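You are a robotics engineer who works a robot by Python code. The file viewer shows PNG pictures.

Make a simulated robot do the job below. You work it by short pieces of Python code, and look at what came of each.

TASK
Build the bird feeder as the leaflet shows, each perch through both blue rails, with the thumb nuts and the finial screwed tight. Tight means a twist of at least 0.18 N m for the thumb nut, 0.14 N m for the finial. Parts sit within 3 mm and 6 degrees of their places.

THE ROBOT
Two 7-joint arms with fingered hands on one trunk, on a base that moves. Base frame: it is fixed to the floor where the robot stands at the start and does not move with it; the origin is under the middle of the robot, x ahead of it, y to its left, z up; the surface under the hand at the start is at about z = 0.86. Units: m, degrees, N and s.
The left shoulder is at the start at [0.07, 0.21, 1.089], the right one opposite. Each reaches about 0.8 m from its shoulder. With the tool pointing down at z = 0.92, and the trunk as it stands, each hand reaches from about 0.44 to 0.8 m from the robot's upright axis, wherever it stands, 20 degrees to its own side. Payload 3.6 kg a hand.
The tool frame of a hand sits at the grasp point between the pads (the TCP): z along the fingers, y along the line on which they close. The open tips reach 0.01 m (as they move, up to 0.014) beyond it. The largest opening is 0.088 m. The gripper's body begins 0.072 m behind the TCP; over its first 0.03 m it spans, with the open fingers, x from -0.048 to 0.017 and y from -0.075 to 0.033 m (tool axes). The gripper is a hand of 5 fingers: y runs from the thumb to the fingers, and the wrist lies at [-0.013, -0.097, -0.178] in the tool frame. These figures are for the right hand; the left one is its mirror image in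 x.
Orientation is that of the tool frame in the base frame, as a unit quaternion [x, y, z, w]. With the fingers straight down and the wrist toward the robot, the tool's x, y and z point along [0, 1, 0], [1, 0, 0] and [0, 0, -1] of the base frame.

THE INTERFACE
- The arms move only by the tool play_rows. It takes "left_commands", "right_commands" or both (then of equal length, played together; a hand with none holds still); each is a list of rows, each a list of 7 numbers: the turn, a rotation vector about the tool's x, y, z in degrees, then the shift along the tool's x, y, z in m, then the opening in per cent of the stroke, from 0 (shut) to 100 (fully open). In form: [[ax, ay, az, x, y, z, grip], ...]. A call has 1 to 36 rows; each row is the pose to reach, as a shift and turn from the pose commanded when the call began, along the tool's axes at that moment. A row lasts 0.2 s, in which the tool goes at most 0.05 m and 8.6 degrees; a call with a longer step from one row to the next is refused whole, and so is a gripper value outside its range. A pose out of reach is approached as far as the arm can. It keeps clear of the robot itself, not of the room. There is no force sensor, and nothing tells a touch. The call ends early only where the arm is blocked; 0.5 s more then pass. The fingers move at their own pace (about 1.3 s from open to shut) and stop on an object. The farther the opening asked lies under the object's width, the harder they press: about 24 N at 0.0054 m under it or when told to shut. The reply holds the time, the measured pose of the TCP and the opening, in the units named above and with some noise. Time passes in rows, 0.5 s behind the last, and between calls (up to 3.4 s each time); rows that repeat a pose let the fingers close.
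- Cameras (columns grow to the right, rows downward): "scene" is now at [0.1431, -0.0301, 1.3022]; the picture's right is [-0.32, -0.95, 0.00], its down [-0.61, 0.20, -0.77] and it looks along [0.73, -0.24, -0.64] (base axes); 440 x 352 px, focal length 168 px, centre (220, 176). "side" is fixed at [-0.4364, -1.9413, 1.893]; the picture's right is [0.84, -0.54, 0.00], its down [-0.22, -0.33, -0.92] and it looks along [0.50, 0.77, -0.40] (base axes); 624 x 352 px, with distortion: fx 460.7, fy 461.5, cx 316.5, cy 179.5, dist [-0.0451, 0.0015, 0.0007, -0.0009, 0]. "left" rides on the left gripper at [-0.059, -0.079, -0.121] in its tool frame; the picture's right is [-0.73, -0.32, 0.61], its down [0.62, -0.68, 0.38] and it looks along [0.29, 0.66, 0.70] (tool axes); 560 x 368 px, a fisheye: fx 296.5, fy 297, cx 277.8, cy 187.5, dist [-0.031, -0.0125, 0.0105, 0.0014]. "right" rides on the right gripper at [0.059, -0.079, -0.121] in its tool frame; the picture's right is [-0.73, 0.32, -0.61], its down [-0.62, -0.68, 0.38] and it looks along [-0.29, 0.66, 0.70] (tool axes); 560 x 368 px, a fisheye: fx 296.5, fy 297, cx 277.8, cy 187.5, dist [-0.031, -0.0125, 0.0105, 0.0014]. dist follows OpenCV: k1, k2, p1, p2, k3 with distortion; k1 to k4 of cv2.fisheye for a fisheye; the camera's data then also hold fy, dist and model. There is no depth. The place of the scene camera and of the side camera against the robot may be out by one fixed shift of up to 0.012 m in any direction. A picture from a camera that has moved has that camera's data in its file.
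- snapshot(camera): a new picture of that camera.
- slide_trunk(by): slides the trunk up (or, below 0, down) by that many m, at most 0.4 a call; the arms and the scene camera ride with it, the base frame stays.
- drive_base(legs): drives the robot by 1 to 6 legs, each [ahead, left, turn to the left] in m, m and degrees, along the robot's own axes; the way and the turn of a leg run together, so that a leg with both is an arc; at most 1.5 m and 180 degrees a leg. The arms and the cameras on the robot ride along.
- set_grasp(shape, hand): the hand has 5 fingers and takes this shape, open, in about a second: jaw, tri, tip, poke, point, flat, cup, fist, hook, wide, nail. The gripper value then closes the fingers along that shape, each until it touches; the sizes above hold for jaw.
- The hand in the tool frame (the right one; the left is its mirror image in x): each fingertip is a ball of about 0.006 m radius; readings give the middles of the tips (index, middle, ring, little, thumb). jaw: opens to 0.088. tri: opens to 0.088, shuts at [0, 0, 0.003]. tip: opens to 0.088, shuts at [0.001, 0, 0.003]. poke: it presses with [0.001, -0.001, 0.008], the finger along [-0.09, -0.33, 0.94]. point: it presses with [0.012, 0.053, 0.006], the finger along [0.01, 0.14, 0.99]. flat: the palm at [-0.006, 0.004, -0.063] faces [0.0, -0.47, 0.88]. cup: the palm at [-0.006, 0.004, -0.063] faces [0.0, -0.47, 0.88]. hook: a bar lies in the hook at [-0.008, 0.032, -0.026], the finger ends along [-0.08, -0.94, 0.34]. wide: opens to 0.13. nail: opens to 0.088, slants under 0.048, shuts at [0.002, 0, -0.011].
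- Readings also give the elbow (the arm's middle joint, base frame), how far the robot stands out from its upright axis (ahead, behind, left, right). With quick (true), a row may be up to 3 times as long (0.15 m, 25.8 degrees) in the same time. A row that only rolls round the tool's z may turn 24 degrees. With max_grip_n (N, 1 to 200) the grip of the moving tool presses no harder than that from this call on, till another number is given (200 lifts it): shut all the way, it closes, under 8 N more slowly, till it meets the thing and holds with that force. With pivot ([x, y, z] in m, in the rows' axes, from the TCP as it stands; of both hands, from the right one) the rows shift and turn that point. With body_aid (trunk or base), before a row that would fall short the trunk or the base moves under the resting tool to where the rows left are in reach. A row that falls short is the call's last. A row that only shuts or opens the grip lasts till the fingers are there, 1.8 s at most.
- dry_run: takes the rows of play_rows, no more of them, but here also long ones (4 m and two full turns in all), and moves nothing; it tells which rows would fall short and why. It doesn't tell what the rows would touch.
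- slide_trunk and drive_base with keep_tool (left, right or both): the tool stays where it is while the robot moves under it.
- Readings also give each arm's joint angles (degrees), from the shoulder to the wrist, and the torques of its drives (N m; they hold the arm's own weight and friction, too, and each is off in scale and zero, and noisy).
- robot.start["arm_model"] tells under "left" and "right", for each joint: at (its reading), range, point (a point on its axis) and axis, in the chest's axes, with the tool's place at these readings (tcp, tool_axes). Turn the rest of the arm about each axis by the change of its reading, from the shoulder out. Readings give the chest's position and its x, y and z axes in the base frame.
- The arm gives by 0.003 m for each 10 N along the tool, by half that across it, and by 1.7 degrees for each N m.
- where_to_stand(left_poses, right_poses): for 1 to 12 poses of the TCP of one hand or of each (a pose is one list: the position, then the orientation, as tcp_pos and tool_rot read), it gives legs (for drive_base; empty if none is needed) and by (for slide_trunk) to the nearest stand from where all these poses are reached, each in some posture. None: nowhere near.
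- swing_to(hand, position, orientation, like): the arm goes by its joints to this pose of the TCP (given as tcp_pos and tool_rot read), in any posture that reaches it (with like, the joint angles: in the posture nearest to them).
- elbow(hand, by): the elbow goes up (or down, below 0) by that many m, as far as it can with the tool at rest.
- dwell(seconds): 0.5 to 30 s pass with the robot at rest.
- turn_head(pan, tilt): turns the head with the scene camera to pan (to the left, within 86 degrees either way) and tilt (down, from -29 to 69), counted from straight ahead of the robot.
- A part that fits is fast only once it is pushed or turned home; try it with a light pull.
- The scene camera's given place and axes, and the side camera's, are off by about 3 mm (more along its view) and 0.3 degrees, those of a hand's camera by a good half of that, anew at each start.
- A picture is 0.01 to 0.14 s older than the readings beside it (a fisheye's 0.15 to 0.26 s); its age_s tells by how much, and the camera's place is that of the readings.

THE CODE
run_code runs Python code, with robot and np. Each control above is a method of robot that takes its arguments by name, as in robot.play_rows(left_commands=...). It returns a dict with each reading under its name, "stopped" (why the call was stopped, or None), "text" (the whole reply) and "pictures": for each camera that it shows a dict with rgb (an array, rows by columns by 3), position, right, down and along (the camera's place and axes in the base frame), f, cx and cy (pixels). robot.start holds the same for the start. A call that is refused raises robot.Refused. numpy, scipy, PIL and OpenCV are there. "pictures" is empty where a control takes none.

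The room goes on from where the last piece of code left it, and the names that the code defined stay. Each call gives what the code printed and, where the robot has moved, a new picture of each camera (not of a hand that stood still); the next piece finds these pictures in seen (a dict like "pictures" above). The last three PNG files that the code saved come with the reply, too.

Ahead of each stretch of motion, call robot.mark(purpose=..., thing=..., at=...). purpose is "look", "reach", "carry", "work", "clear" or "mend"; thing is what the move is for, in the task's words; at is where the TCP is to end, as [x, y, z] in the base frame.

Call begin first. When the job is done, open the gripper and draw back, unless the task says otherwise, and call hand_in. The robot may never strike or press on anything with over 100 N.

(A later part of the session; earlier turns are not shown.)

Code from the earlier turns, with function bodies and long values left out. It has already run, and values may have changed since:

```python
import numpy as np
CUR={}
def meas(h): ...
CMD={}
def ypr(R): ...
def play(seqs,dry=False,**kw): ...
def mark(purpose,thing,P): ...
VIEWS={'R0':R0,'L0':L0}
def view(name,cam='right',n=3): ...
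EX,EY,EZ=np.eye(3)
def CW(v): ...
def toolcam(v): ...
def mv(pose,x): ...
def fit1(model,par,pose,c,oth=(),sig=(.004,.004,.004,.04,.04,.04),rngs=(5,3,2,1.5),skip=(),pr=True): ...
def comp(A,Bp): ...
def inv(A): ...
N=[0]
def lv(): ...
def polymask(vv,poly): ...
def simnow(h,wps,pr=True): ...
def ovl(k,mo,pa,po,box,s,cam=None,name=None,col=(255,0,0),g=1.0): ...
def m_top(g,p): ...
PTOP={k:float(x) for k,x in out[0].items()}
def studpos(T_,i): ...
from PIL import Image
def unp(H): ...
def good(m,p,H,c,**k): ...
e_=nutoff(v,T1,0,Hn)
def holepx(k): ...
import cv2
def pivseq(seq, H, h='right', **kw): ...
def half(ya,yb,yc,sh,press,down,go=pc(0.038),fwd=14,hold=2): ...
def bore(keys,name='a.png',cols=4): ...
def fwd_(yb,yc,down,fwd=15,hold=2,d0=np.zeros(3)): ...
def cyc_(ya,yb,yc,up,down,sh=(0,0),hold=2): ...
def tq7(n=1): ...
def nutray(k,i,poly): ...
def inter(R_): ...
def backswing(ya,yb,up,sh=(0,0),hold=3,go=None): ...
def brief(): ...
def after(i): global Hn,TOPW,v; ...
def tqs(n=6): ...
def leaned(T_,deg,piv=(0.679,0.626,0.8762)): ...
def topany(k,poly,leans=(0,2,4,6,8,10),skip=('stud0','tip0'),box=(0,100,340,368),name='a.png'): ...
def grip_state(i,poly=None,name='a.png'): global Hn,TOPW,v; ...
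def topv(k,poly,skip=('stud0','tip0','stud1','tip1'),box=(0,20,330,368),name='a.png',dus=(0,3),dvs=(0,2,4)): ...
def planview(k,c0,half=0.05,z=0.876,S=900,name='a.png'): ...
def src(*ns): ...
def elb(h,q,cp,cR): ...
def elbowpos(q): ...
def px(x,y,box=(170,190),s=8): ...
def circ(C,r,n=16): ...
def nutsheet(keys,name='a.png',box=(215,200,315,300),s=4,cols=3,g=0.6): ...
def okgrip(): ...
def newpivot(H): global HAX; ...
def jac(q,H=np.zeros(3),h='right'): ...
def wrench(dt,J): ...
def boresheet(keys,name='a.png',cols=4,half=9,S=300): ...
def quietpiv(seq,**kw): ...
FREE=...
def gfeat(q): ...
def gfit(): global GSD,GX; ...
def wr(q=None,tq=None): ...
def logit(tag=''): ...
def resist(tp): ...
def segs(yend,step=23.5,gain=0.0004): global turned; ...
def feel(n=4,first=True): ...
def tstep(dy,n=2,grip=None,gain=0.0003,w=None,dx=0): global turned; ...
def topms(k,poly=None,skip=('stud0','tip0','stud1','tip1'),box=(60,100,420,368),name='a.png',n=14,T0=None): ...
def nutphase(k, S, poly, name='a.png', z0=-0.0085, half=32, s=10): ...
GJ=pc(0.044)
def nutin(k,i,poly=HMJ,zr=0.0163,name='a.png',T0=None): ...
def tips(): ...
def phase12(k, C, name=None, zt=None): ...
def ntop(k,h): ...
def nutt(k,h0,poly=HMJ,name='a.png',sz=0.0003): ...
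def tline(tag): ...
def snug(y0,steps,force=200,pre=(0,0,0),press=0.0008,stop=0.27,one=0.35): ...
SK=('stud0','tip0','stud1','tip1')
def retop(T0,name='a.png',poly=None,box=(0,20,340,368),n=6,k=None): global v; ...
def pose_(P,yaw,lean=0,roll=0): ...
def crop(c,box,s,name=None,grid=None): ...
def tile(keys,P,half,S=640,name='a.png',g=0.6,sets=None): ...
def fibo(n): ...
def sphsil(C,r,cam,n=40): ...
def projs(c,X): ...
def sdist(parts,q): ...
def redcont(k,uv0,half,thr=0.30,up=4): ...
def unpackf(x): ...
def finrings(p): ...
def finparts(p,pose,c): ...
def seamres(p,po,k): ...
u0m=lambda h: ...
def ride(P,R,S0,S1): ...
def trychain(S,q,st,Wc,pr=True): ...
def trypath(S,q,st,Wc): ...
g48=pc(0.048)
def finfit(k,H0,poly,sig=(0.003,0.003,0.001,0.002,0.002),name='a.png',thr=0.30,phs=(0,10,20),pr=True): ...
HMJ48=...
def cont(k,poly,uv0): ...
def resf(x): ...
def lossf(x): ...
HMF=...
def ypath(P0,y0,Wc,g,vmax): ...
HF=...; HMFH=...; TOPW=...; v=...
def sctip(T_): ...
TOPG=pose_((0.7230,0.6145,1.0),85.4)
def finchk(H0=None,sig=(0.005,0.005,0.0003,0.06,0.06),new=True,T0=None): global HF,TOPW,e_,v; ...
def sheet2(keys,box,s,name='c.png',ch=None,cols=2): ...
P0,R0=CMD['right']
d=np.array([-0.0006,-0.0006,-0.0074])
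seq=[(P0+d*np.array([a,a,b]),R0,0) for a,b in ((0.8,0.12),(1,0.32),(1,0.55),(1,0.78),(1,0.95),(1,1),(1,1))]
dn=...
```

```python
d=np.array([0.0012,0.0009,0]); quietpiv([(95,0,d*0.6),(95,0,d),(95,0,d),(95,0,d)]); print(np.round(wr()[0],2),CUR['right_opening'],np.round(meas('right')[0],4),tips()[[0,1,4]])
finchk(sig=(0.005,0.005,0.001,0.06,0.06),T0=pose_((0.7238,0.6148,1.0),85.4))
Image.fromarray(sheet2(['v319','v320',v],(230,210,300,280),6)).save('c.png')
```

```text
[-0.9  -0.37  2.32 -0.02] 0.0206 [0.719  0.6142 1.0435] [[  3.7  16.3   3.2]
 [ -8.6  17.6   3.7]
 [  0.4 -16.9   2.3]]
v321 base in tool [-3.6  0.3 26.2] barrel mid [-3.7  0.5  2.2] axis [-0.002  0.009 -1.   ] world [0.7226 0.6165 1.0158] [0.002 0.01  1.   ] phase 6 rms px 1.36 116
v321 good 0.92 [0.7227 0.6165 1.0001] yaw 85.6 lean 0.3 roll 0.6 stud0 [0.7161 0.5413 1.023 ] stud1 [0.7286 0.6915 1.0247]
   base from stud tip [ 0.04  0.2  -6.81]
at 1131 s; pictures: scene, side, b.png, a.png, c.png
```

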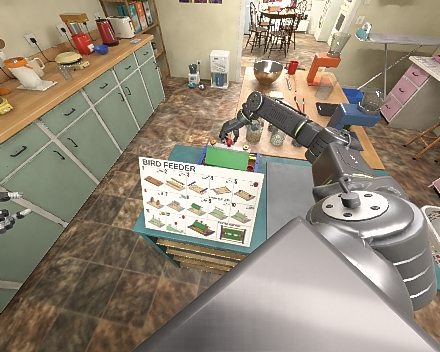

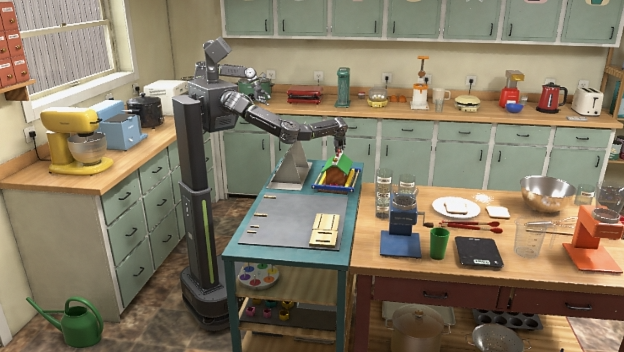

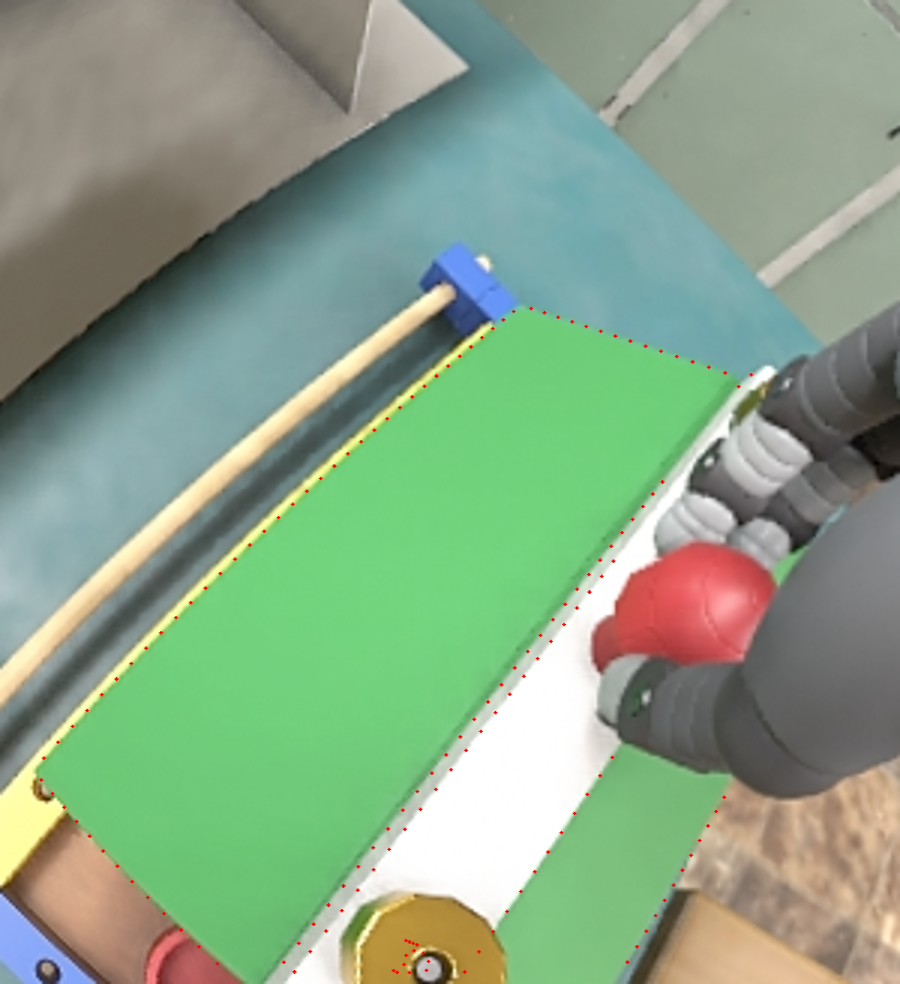

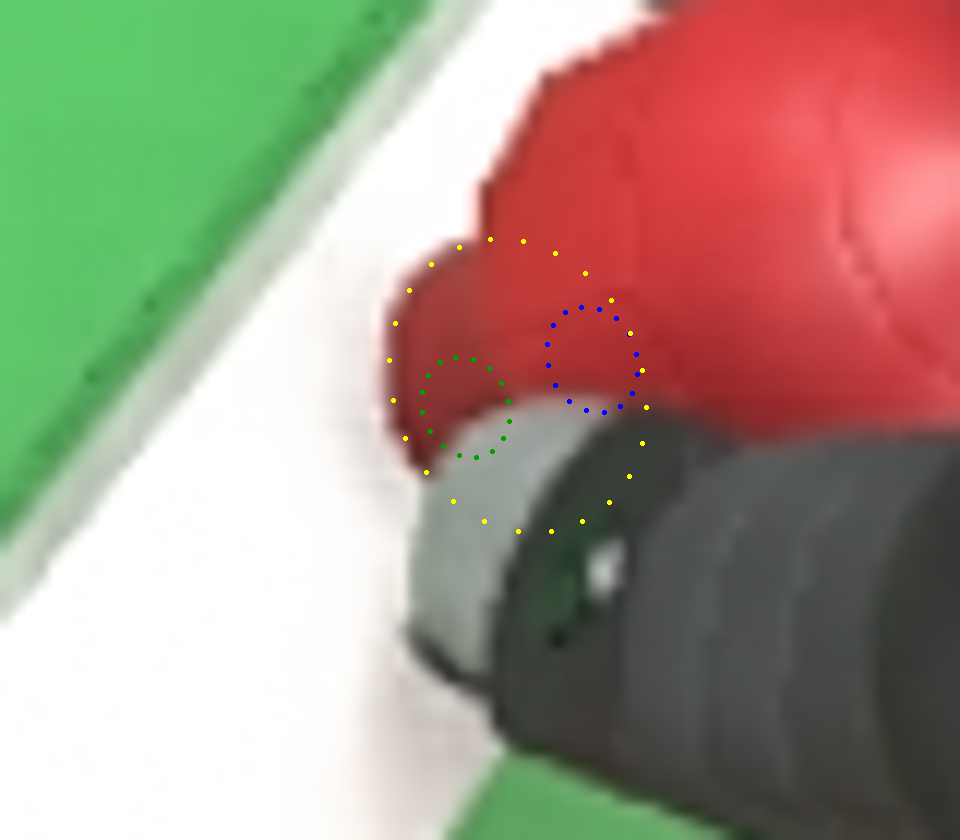

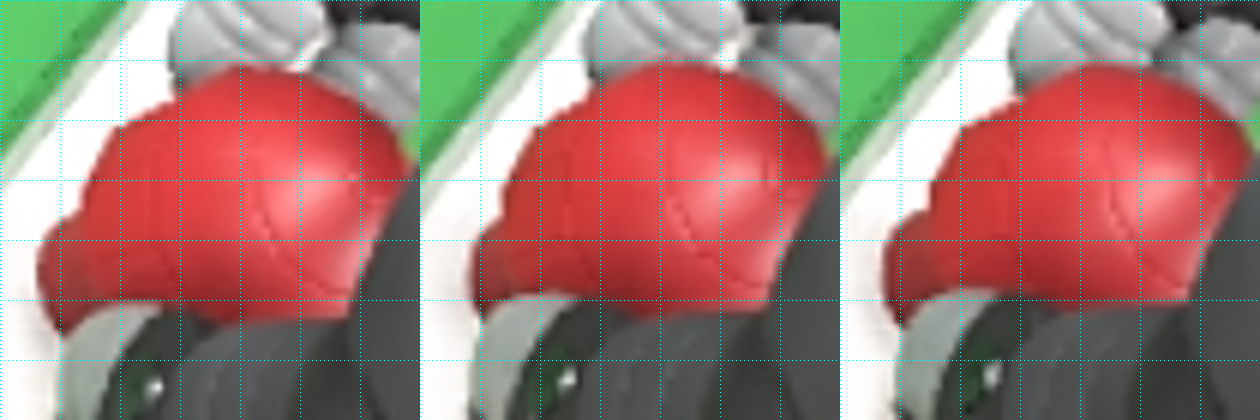

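```python
mark('work','finial',CMD['right'][0]); HAX=np.array([-0.0035,0.0002,0]); turned=0
quietpiv(fwd_(95,30,0.0003,fwd=15,hold=0,d0=np.array([-0.0002,-0.0001,-0.0003]))[1:],max_grip_n=8); turned+=65; tp,w=tline('half')
if tp[4,1]<-14.5 and tp[4,0]<2.5:
    quietpiv(fwd_(30,-35,0.0002,fwd=15,hold=0)[1:]); turned+=65; tp,w=tline('end')
    pivseq(backswing(-35,106,0.0012,hold=2,go=g48),HAX); FREE.append((CUR['right_joint angles'],CUR['right_joint torques']))
HMJH=[(226,290),(230,262),(232,245),(238,232),(250,218),(264,208),(264,196),(276,178),(300,155),(345,122),(560,120),(560,368),(420,368),(420,346),(398,326),(386,296),(378,280),(340,305),(305,320),(270,323),(228,306)]
def finfree(T0=None,name='a.png'):
    global v,HF,TOPW,e_
    N[0]+=1; v=lv(); view(v,'right',6)
    TOPW=retop(T0 or TOPG,poly=HMJH,k=v,name='b.png',box=(20,40,340,368),n=5); S=comp(inv(toolcam(v)),(sctip(TOPW),TOPW[1]))
    HF=finfit(v,(S[0]-S[1][:,2]*0.009,S[1]),HMJ48,sig=(0.0004,0.0004,0.006,0.05,0.05),name=name); W=comp(toolcam(v),HF); e_=W[0]-sctip(TOPW); print('   base from stud tip',np.round(e_*1000,2),'stud in tool',np.round(S[0]*1000,1))
TOPG=pose_((0.7232,0.6155,1.0),85.5); finfree()
```

```text
half yaw 30.0 (29.7) open 22.2 tq7 0.03 F [-2.8  1.   2.3] tw -0.00 x [  4.9  -9.  -22.3  -0.6] y [ 15.5  16.8  11.7 -17.9] z [ 4.1  2.7 -0.3  2.4]
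end yaw -35.0 (-35.1) open 21.7 tq7 0.08 F [-3.   0.6 -1.3] tw 0.06 x [  4.7  -9.  -22.3   1.2] y [ 15.2  16.8  11.7 -18.1] z [ 3.1  2.7 -0.3  1.7]
right P [0.7214 0.6119 1.0424] ypr [106.01  -0.06  -0.25] err mm [ 1.4 -0.7 -0.1] open 0.0484 
   q [79.4, 60.9, -97.3, 59.6, 132.0, -59.7, -78.1] tq [13.18, 2.05, 4.59, -0.05, 0.43, 0.17, 0.17] elbow [0.536 0.347 1.303] clear {}
   stand [ 0.038  0.498 45.3  ] chest z 1.3396 t 1138.4
v322 good 0.90 [0.7235 0.6169 1.0015] yaw 85.9 lean 1.4 roll -0.5 stud0 [0.7169 0.5422 1.0259] stud1 [0.7286 0.6925 1.0245]
v322 base in tool [-2.5  2.5 26.7] barrel mid [-2.6  2.8  2.7] axis [-0.005  0.009 -1.   ] world [0.7244 0.6161 1.0142] [0.002 0.009 1.   ] phase 26 rms px 0.17 144
   base from stud tip [ 1.47 -1.04 -9.86] stud in tool [-1.4  4.  16.9]
at 1138 s; pictures: scene, right, side, b.png, a.png
```

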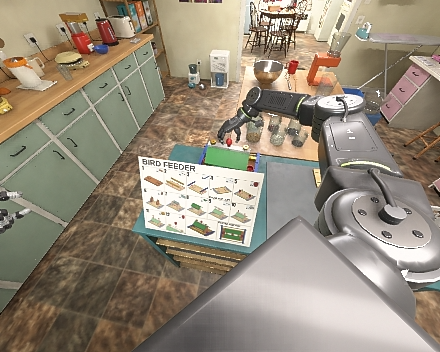

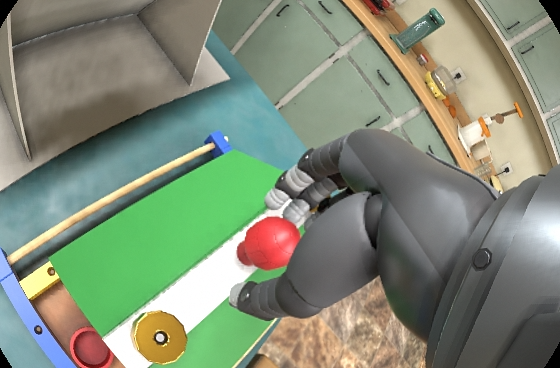

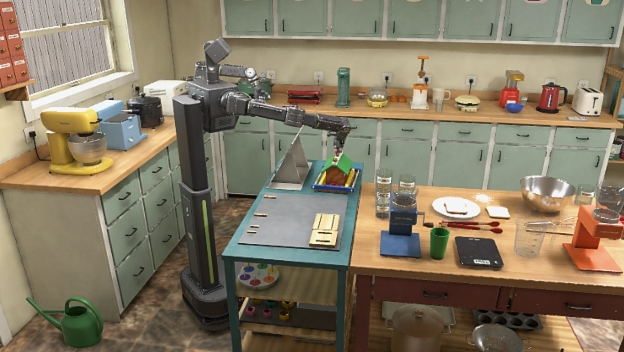

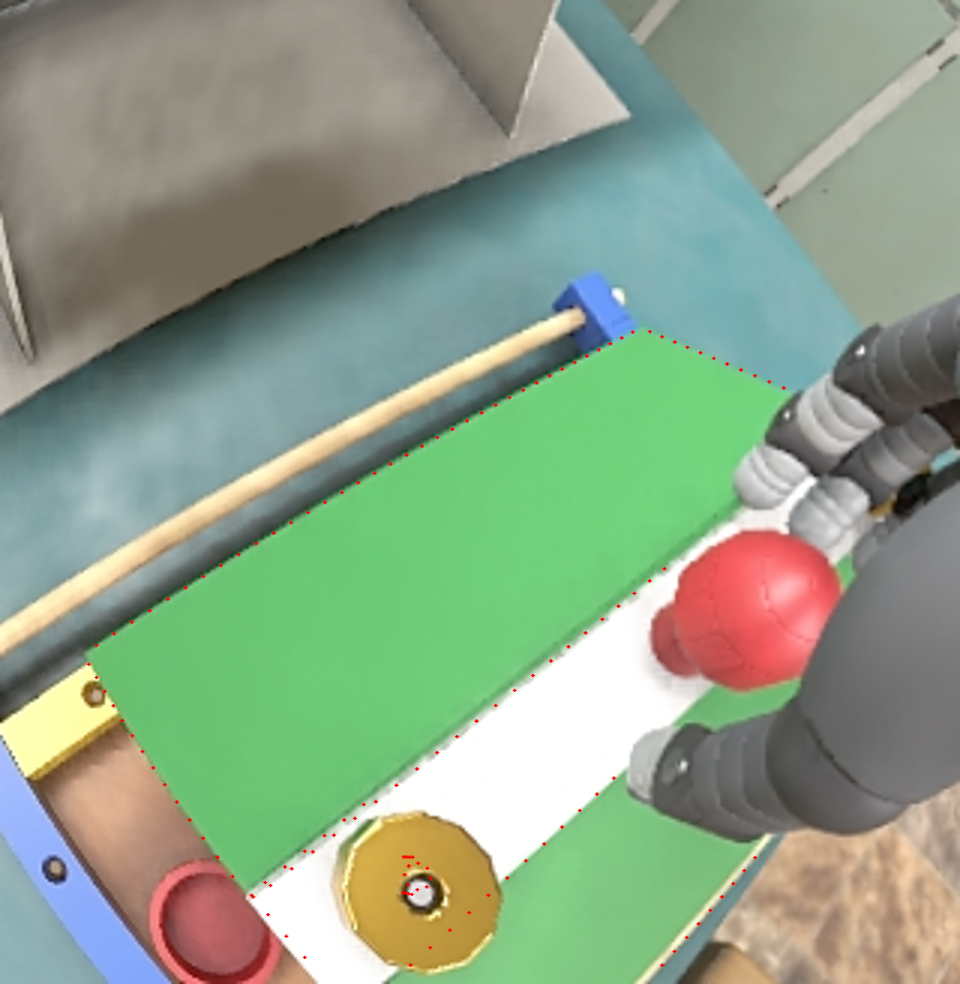

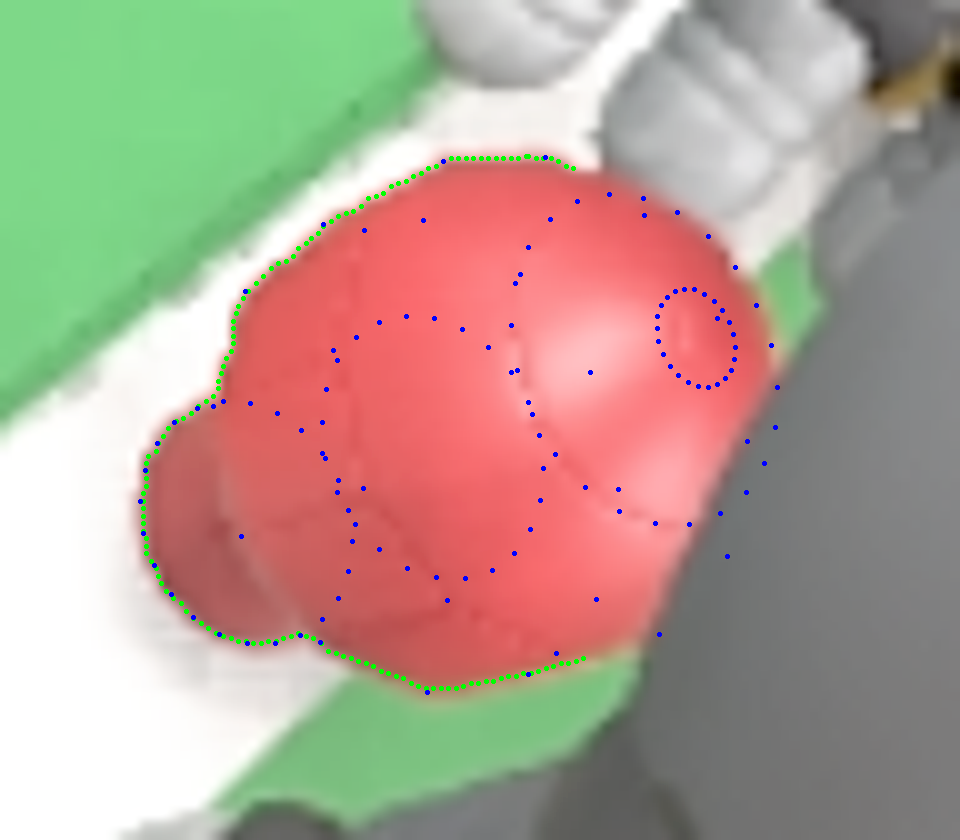

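```python
GO=g48
d=newpivot([-0.0013,0.0,0])+np.array([-0.0012,0.0018,0])
def fgrip():
    tp=tips(); return tp[4,1]<-14 and tp[4,0]<2.8 and min(tp[0,1],tp[1,1])>11.5 and CUR['right_opening']>0.017
quietpiv([(106,g48,d*0.6),(106,g48,d)]+fwd_(106,-35,0.0006,fwd=15,hold=0,d0=d),max_grip_n=9); turned+=141; tp,w=tline('turns %.2f'%(turned/360))
for i in range(2):
    if not fgrip() or w[3]>0.13: print('HALT'); break
    quietpiv(cyc_(-35,106,-35,0.0002,0.0006,hold=0)); turned+=141; tp,w=tline('turns %.2f'%(turned/360))
if fgrip():
    pivseq(backswing(-35,106,0.0002,hold=2),HAX); FREE.append((CUR['right_joint angles'],CUR['right_joint torques'])); finfree()
```

```text
turns 0.75 yaw -35.0 (-35.0) open 19.7 tq7 0.12 F [-1.5 -1.6  2.2] tw 0.09 x [  5.6 -10.2 -22.8  -0.2] y [ 15.2  16.    7.9 -17.8] z [3.8 4.5 0.5 1.6]
turns 1.14 yaw -35.0 (-35.1) open 19.2 tq7 0.08 F [-0.5 -1.6  0.5] tw -0.00 x [  5.1 -10.1 -23.    1.1] y [ 15.3  16.9   8.9 -18.3] z [4.1 3.  0.5 1.9]
turns 1.54 yaw -35.0 (-35.0) open 17.6 tq7 0.18 F [ 0.7 -1.6  1.3] tw 0.08 x [  5.   -9.5 -23.6   1.7] y [ 15.   14.7   5.7 -19.2] z [4.3 4.2 0.9 3. ]
right P [0.7208 0.6148 1.0391] ypr [105.76   0.22   0.05] err mm [ 0.  -0.4 -2.2] open 0.0486 
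   q [78.3, 60.4, -96.1, 59.2, 131.6, -59.6, -77.9] tq [13.2, 1.34, 4.69, -0.83, 0.44, 0.13, 0.16] elbow [0.534 0.351 1.304] clear {}
   stand [ 0.038  0.498 45.3  ] chest z 1.3416 t 1161.5
v323 good 0.85 [0.7232 0.616  1.0011] yaw 85.5 lean 1.0 roll -0.4 stud0 [0.7164 0.5413 1.0254] stud1 [0.7289 0.6915 1.0243]
v323 base in tool [-1.7 -1.5 25.8] barrel mid [-1.8 -1.2  1.8] axis [-0.003  0.01  -1.   ] world [0.7238 0.6151 1.0136] [0.004 0.007 1.   ] phase 2 rms px 0.21 151
   base from stud tip [  0.94  -1.15 -10.07] stud in tool [-1.1 -0.  15.7]
at 1161 s; pictures: scene, side, b.png, a.png
```

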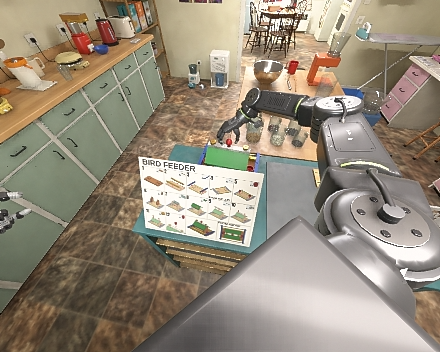

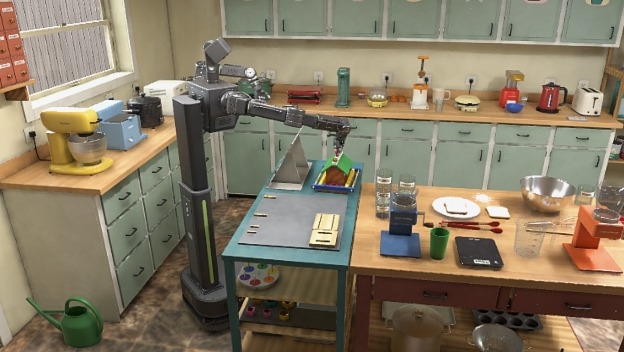

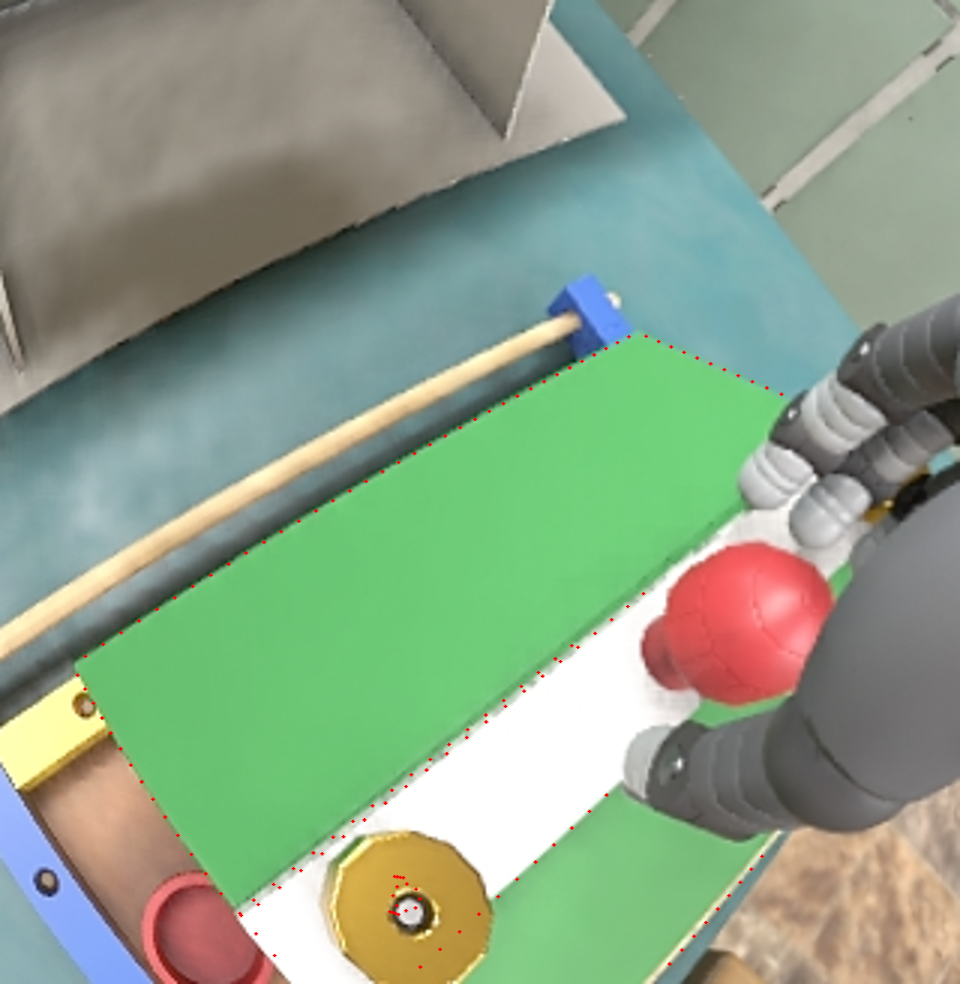

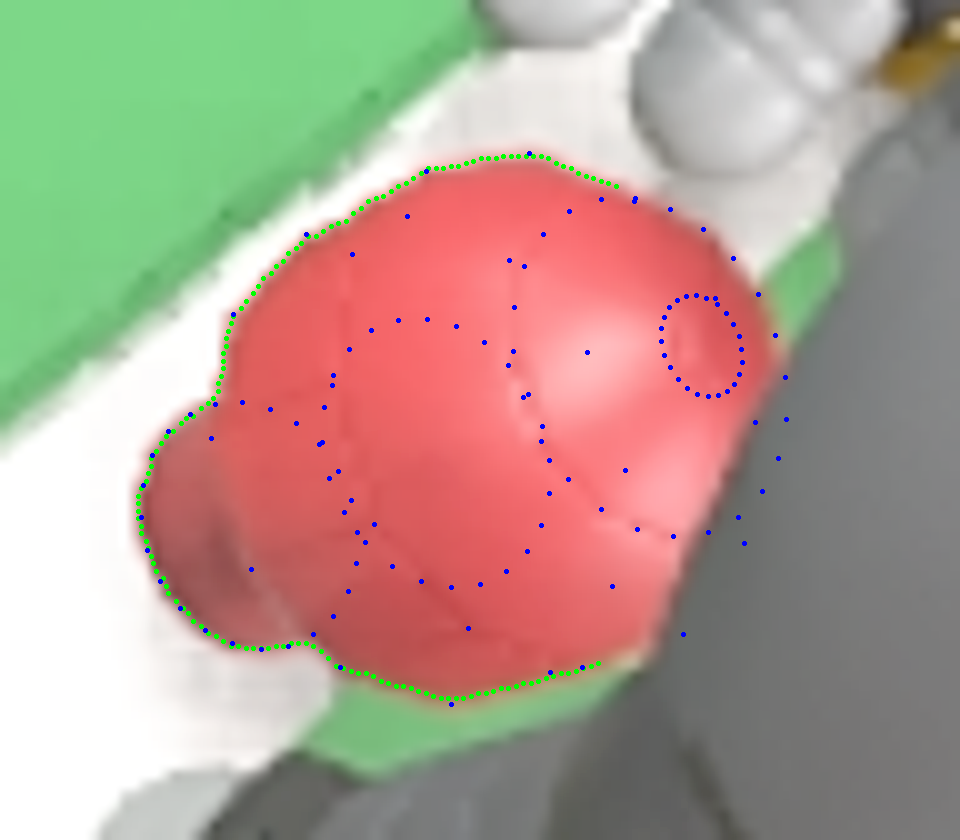

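```python
def toplev(k,poly=HMJH,name=None,T0=None):
    T0=T0 or TOPG; polymask(k,poly); c=CW(k); m=VIEWS[k]['mask']
    for i in (0,1):
        S=studpos(T0,i); X=np.vstack([circ(S+[0,0,0.004],0.017),circ(S-[0,0,0.010],0.016)])
        if np.dot(S-c['position'],c['along'])>0.03: cv2.fillConvexPoly(m,cv2.convexHull(projs(c,X).astype(np.float32)).astype(np.int32),1)
    c=CW(k); L=[]; rs=np.random.RandomState(0)
    for i in range(8):
        Tt=mv(T0,rs.randn(6)*[0.0015,0.0015,0.001,0,0,0.005]*(i>0)); H=unp(fit1(m_top,PTOP,Tt,c,sig=(0.004,0.004,0.003,0.002,0.002,0.01),rngs=(6,4,2,1.5,1.2),skip=SK+('studc',),pr=False)); L.append((good(m_top,PTOP,H,c,skip=SK+('studc',)),H))
    L.sort(key=lambda a:-a[0]); g,H=L[0]; Pm=np.median([a[1][0] for a in L[:4]],axis=0); H=(Pm,H[1])
    print(k,'top',np.round(Pm,4),'yaw %.1f good %.2f'%(np.degrees(np.arctan2(H[1][1,0],H[1][0,0])),g))
    if name: ovl(k,m_top,PTOP,H,(20,40,340,368),3,name=name,g=0.8)
    return H
def findepth(k,poly=HMJ48,hp=HMJH,name=None):
    T_=toplev(k,hp,name); S=comp(inv(toolcam(k)),(sctip(T_),T_[1]))
    H=finfit(k,(S[0]-S[1][:,2]*0.009,S[1]),poly,sig=(0.00005,0.00005,0.02,0.01,0.01),name=None,pr=False); W=comp(toolcam(k),H); e=W[0]-sctip(T_)
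    print('    base from tip',np.round(e*1000,2),'in tool',np.round(H[0]*1000,1),'phase %.0f'%(np.degrees(np.arctan2(W[1][1,0],W[1][0,0]))%30)); return H,T_
for k in ('v319','v321'): findepth(k,HMF,HMFH)
findepth('v322',name='a.png'); findepth('v323',name='b.png')
Image.fromarray(sheet2(['v322','v323'],(215,215,285,285),9)).save('c.png')
```

```text
v319 top [0.7238 0.6155 1.0003] yaw 85.3 good 0.90
    base from tip [ 0.05 -0.   -5.41] in tool [-3.6  1.3 28.1] phase 6
v321 top [0.7227 0.6171 1.0001] yaw 85.4 good 0.93
    base from tip [ 0.02  0.01 -7.39] in tool [-3.8  0.9 26.7] phase 6
v322 top [0.7243 0.6166 0.9993] yaw 85.7 good 0.87
    base from tip [ 0.15 -0.12 -8.03] in tool [-2.5  2.9 27.1] phase 26
v323 top [0.7237 0.6157 0.9993] yaw 85.4 good 0.90
    base from tip [ 0.1  -0.19 -8.78] in tool [-1.8 -1.  26.3] phase 2
at 1161 s; pictures: a.png, b.png, c.png
```

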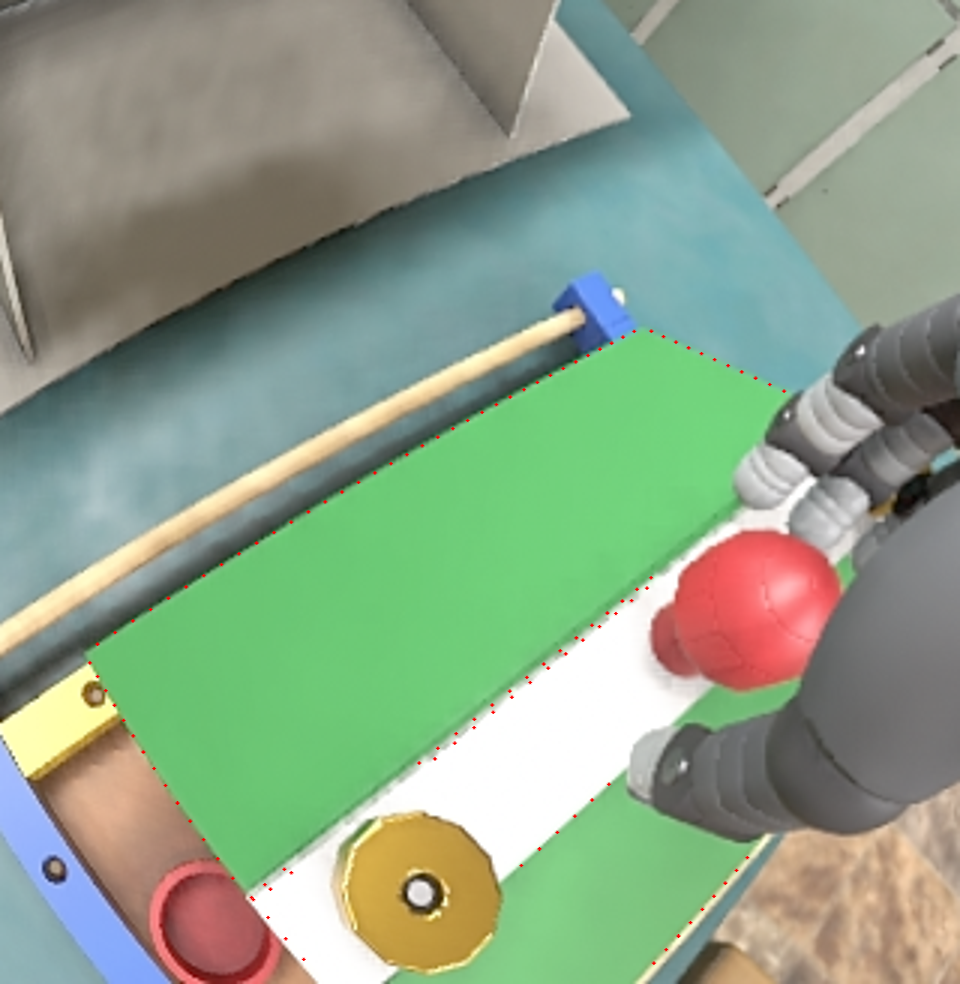

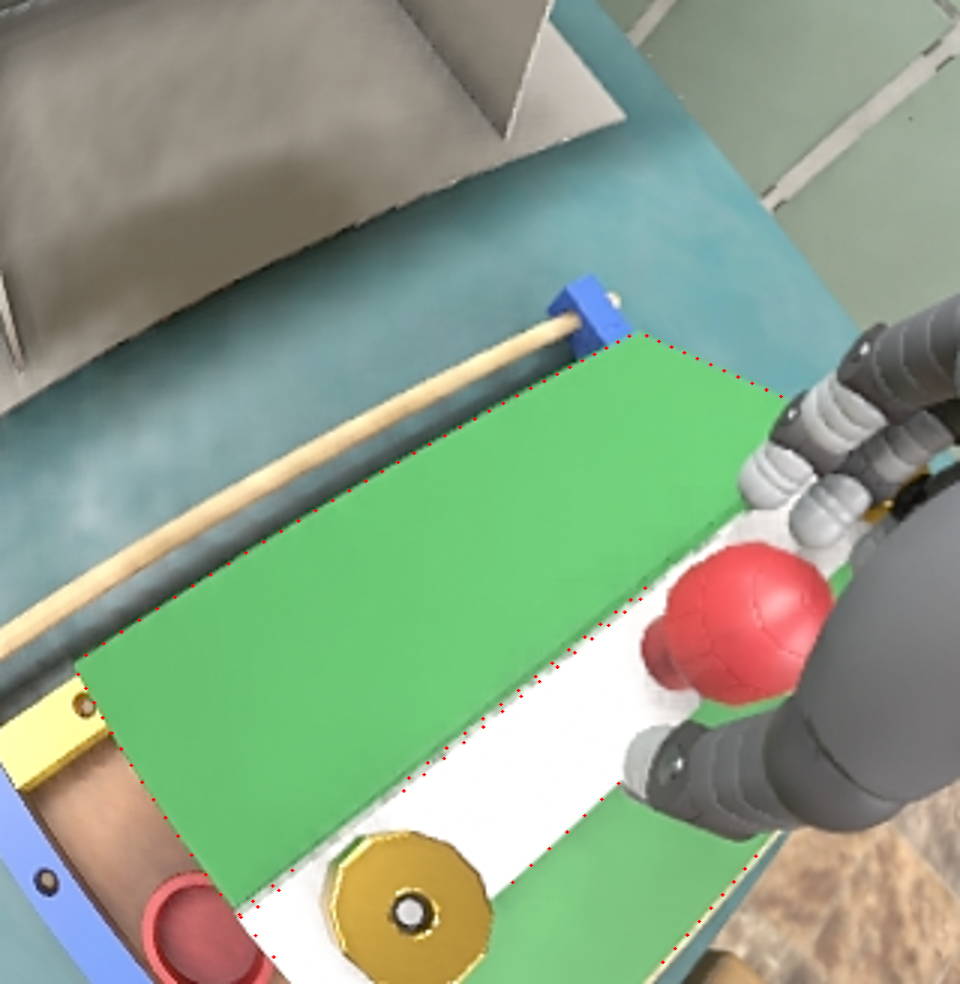

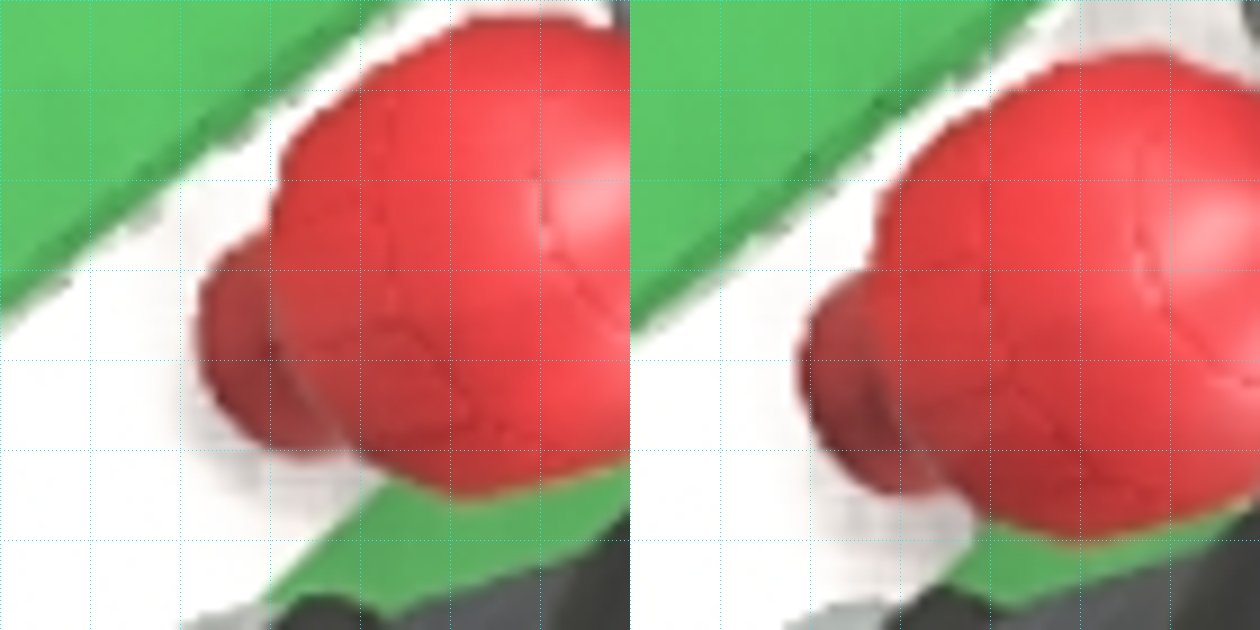

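```python
d=np.array([0.0005,-0.0006,0.0002])
quietpiv(fwd_(106,-35,0.0004,fwd=15,hold=0,d0=d)); turned+=141; tp,w=tline('turns %.2f'%(turned/360))
for i in range(2):
    if not fgrip() or w[3]>0.13: print('HALT'); break
    quietpiv(cyc_(-35,106,-35,0.0001,0.0004,hold=0)); turned+=141; tp,w=tline('turns %.2f'%(turned/360))
if fgrip():
    pivseq(backswing(-35,106,0.0001,hold=2),HAX); FREE.append((CUR['right_joint angles'],CUR['right_joint torques'])); N[0]+=1; v=lv(); view(v,'right',6); HF,TOPW=findepth(v,name='b.png')
Image.fromarray(sheet2(['v323',v],(215,215,285,285),9)).save('c.png')
```

```text
turns 1.93 yaw -35.0 (-35.0) open 19.7 tq7 0.09 F [-0.8  0.7 -0.1] tw -0.01 x [  4.5  -9.7 -24.3   0.8] y [ 17.3  16.9   9.9 -17.6] z [3.8 3.9 1.  2.5]
turns 2.32 yaw -35.0 (-35.1) open 19.5 tq7 0.11 F [-0.9 -1.2  2.4] tw 0.06 x [  5.   -8.7 -22.4   1.1] y [ 16.3  15.4   8.7 -18.6] z [ 3.1  4.2 -0.5  1.8]
turns 2.71 yaw -35.0 (-35.0) open 21.6 tq7 0.04 F [-1.7 -0.4  2.2] tw -0.01 x [  5.   -9.4 -22.3  -0.1] y [ 16.3  16.9  11.9 -17.9] z [ 3.1  3.8 -0.3  2.4]
right P [0.7209 0.6148 1.0385] ypr [105.76   0.31   0.19] err mm [-0.4  0.2 -2.1] open 0.0467 
   q [78.1, 60.2, -96.5, 58.7, 132.3, -59.3, -78.5] tq [13.1, 1.7, 4.44, -0.82, 0.36, 0.16, 0.18] elbow [0.538 0.352 1.305] clear {}
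   stand [ 0.038  0.498 45.3  ] chest z 1.3439 t 1185.0
v324 top [0.7243 0.6173 0.9992] yaw 85.4 good 0.92
    base from tip [ 0.06 -0.08 -9.96] in tool [-1.9 -0.4 27. ] phase 7
at 1185 s; pictures: scene, side, b.png, c.png
```

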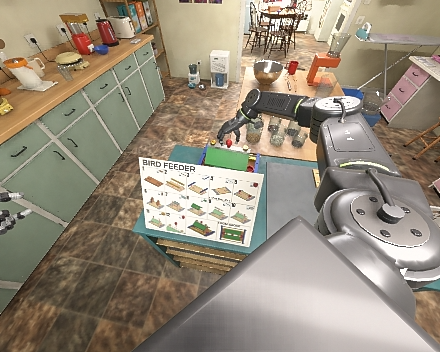

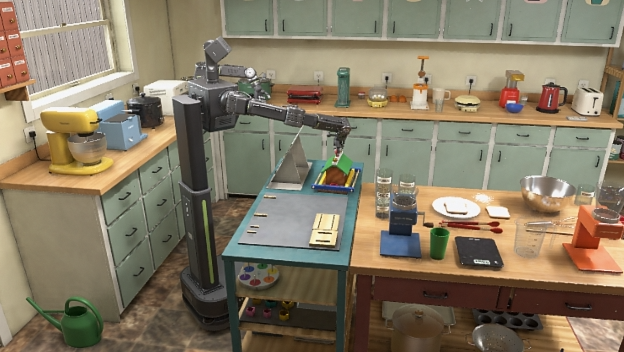

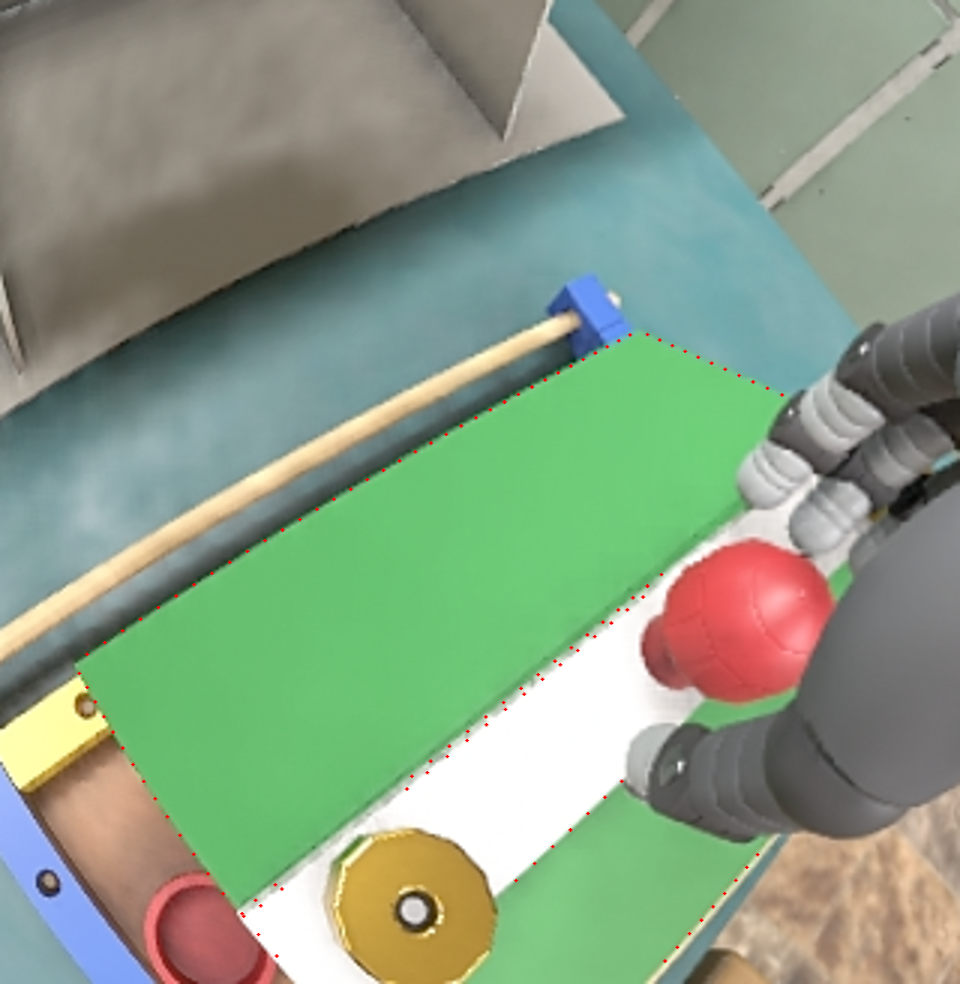

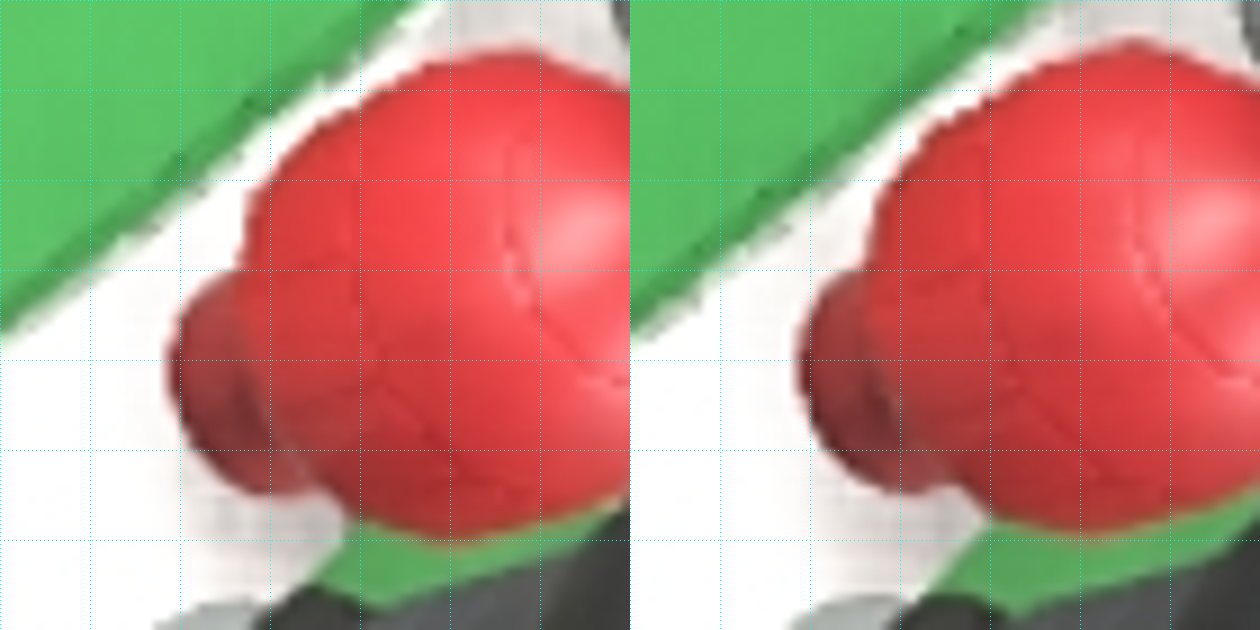

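```python
def fsegs(yend=-35,step=28.2):
    global turned
    hist=[0]
    while True:
        y=ypr(CMD['right'][1])[0]
        if y<=yend+0.5: return False
        y2=max(yend,y-step); dz=-EZ*0.00085*(y-y2)/360
        quietpiv([((y+y2)/2,0,dz/2),(y2,0,dz)]); turned+=y-y2; tp,w=tline('%.2f'%(turned/360)); hist.append(w[3])
        if not fgrip() or w[3]>0.125 or np.mean(hist[-2:])>0.09 or tp[4,0]<-2.8 or abs(w[0])>3.2: print('RESIST'); return True
def fback(y0=106,up=0.0,sh=(0,0),name='b.png'):
    global v,HF,TOPW
    quietpiv(backswing(ypr(CMD['right'][1])[0],y0,up,sh=sh,hold=2)); FREE.append((CUR['right_joint angles'],CUR['right_joint torques'])); N[0]+=1; v=lv(); view(v,'right',6); HF,TOPW=findepth(v,name=name)
quietpiv(fwd_(106,-35,0.0004,fwd=15,hold=0,d0=np.array([0.0003,-0.0001,0]))); turned+=141; tp,w=tline('turns %.2f'%(turned/360))
if fgrip() and w[3]<0.12:
    fback()
    if np.abs(HF[0][:2]-[-0.0015,0]).max()<0.002:
        quietpiv([(106,0,EZ*0)]); res=fsegs(); fback(name='b.png') if not res else None
```

```text
turns 3.10 yaw -35.0 (-35.1) open 21.1 tq7 0.04 F [-0.8 -0.6  0. ] tw -0.07 x [  5.3  -8.6 -23.5   0.3] y [ 15.8  15.7  10.5 -19.4] z [3.6 4.6 1.  1. ]
v325 top [0.7237 0.6167 0.9998] yaw 85.4 good 0.86
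    base from tip [  0.05  -0.03 -10.47] in tool [-0.7  0.  28.1] phase 18
3.18 yaw 77.8 (77.8) open 18.9 tq7 0.11 F [-1.8 -0.2  0.5] tw 0.07 x [  4.9  -8.9 -22.2  -0.3] y [ 16.   15.9  10.1 -17.9] z [ 3.7  2.8 -0.2  1.5]
3.26 yaw 49.6 (49.8) open 19.3 tq7 0.17 F [ 1.3 -2.1 -1.2] tw 0.00 x [  4.9  -9.7 -22.2  -0.1] y [ 16.   16.2  10.1 -17.6] z [ 3.7  3.2 -0.2  2. ]
3.34 yaw 21.4 (21.3) open 19.6 tq7 0.17 F [0.5 0.1 0.4] tw 0.04 x [  4.9  -9.7 -22.2  -0.1] y [ 16.   16.2  10.1 -17.6] z [ 3.7  3.2 -0.2  2. ]
3.42 yaw -6.8 (-7.0) open 19.1 tq7 0.2 F [ 0.3 -1.5  0. ] tw 0.11 x [  4.9  -9.7 -22.2  -0.1] y [ 16.   16.2  10.1 -17.6] z [ 3.7  3.2 -0.2  2. ]
3.49 yaw -35.0 (-34.9) open 19.2 tq7 0.17 F [ 0.4 -0.5  0.1] tw 0.06 x [  4.9  -9.7 -22.2  -0.1] y [ 16.   16.2  10.1 -17.6] z [ 3.7  3.2 -0.2  2. ]
v326 top [0.7238 0.6153 0.9994] yaw 85.4 good 0.85
    base from tip [  0.04  -0.03 -10.85] in tool [-1.  -1.  28.7] phase 2
at 1204 s; pictures: scene, side, b.png
```

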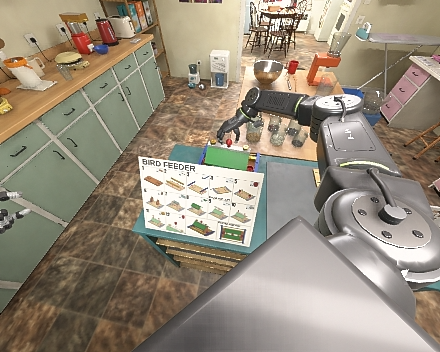

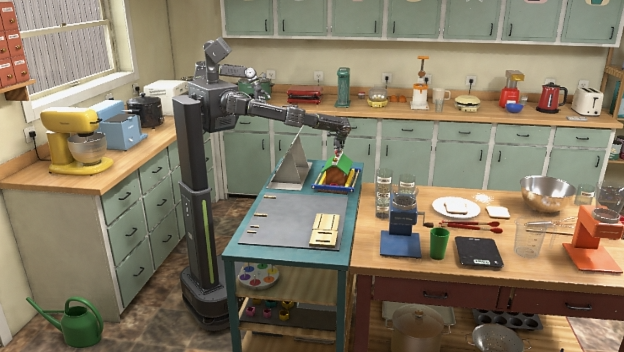

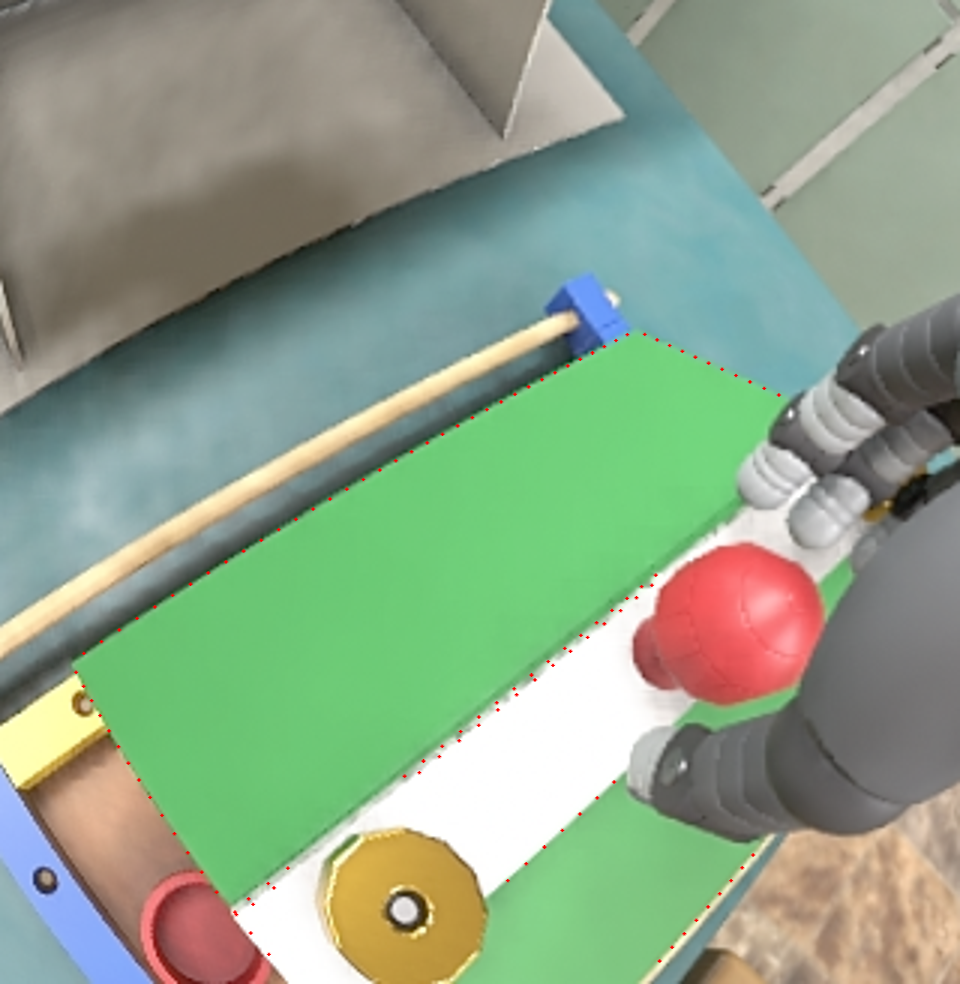

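```python
mark('work','finial',np.array([0.7237,0.616,1.037]))
quietpiv([(106,g48,-EZ*0.002),(106,0,-EZ*0.002)]); tline('closed')
res=fsegs()
if not res: fback()
else:
    y=ypr(CMD['right'][1])[0]
    quietpiv([(y,GJ,np.zeros(3)),(y,GJ,np.zeros(3))]); tline('open')
    N[0]+=1; v=lv(); view(v,'right',6); HF,TOPW=findepth(v,name='b.png')
print(res,turned,simnow())
```

```text
closed yaw 106.0 (105.6) open 21.3 tq7 0.15 F [0.  0.5 0.6] tw 0.03 x [  5.3  -8.4 -23.3  -0.3] y [ 16.2  17.8  10.8 -18.4] z [ 3.7  3.8 -1.   1.3]
3.57 yaw 77.8 (77.7) open 20.7 tq7 0.14 F [-0.9  1.2 -0.4] tw 0.03 x [  5.4  -9.8 -22.8   0.6] y [ 16.   15.8  10.6 -18.4] z [ 3.   2.6 -0.2  2.5]
3.65 yaw 49.6 (49.7) open 20.9 tq7 0.11 F [ 0.3 -2.1 -0.4] tw -0.02 x [  6.1  -9.8 -22.8  -0.8] y [ 16.2  15.8  10.6 -17.5] z [ 3.3  2.6 -0.2  2. ]
3.73 yaw 21.4 (21.5) open 21.3 tq7 0.13 F [ 0.4 -2.  -1.8] tw -0.03 x [  6.1  -9.5 -22.8  -0.8] y [ 16.2  16.9  10.6 -17.5] z [ 3.3  3.1 -0.2  2. ]
3.81 yaw -6.8 (-6.8) open 19.9 tq7 0.15 F [ 0.6 -1.4  3.5] tw 0.07 x [  3.7  -9.5 -22.8   0.3] y [ 16.   16.9  10.6 -17.7] z [ 4.   3.1 -0.2  2.3]
3.89 yaw -35.0 (-35.0) open 19.9 tq7 0.02 F [-1.5 -2.   3.7] tw -0.00 x [  3.7  -8.8 -22.8   0.3] y [ 16.   16.4  10.6 -17.7] z [ 4.   3.  -0.2  2.3]
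v327 top [0.7248 0.6149 0.9984] yaw 85.3 good 0.89
    base from tip [  0.04  -0.   -10.71] in tool [-1.2 -1.  24.6] phase 16
Traceback (most recent call last):
  File "code617", line 9, in <module>
    print(res,turned,simnow())
                     ~~~~~~^^
TypeError: simnow() missing 2 required positional arguments: 'h' and 'wps'
at 1214 s; pictures: scene, right, side, b.png
```

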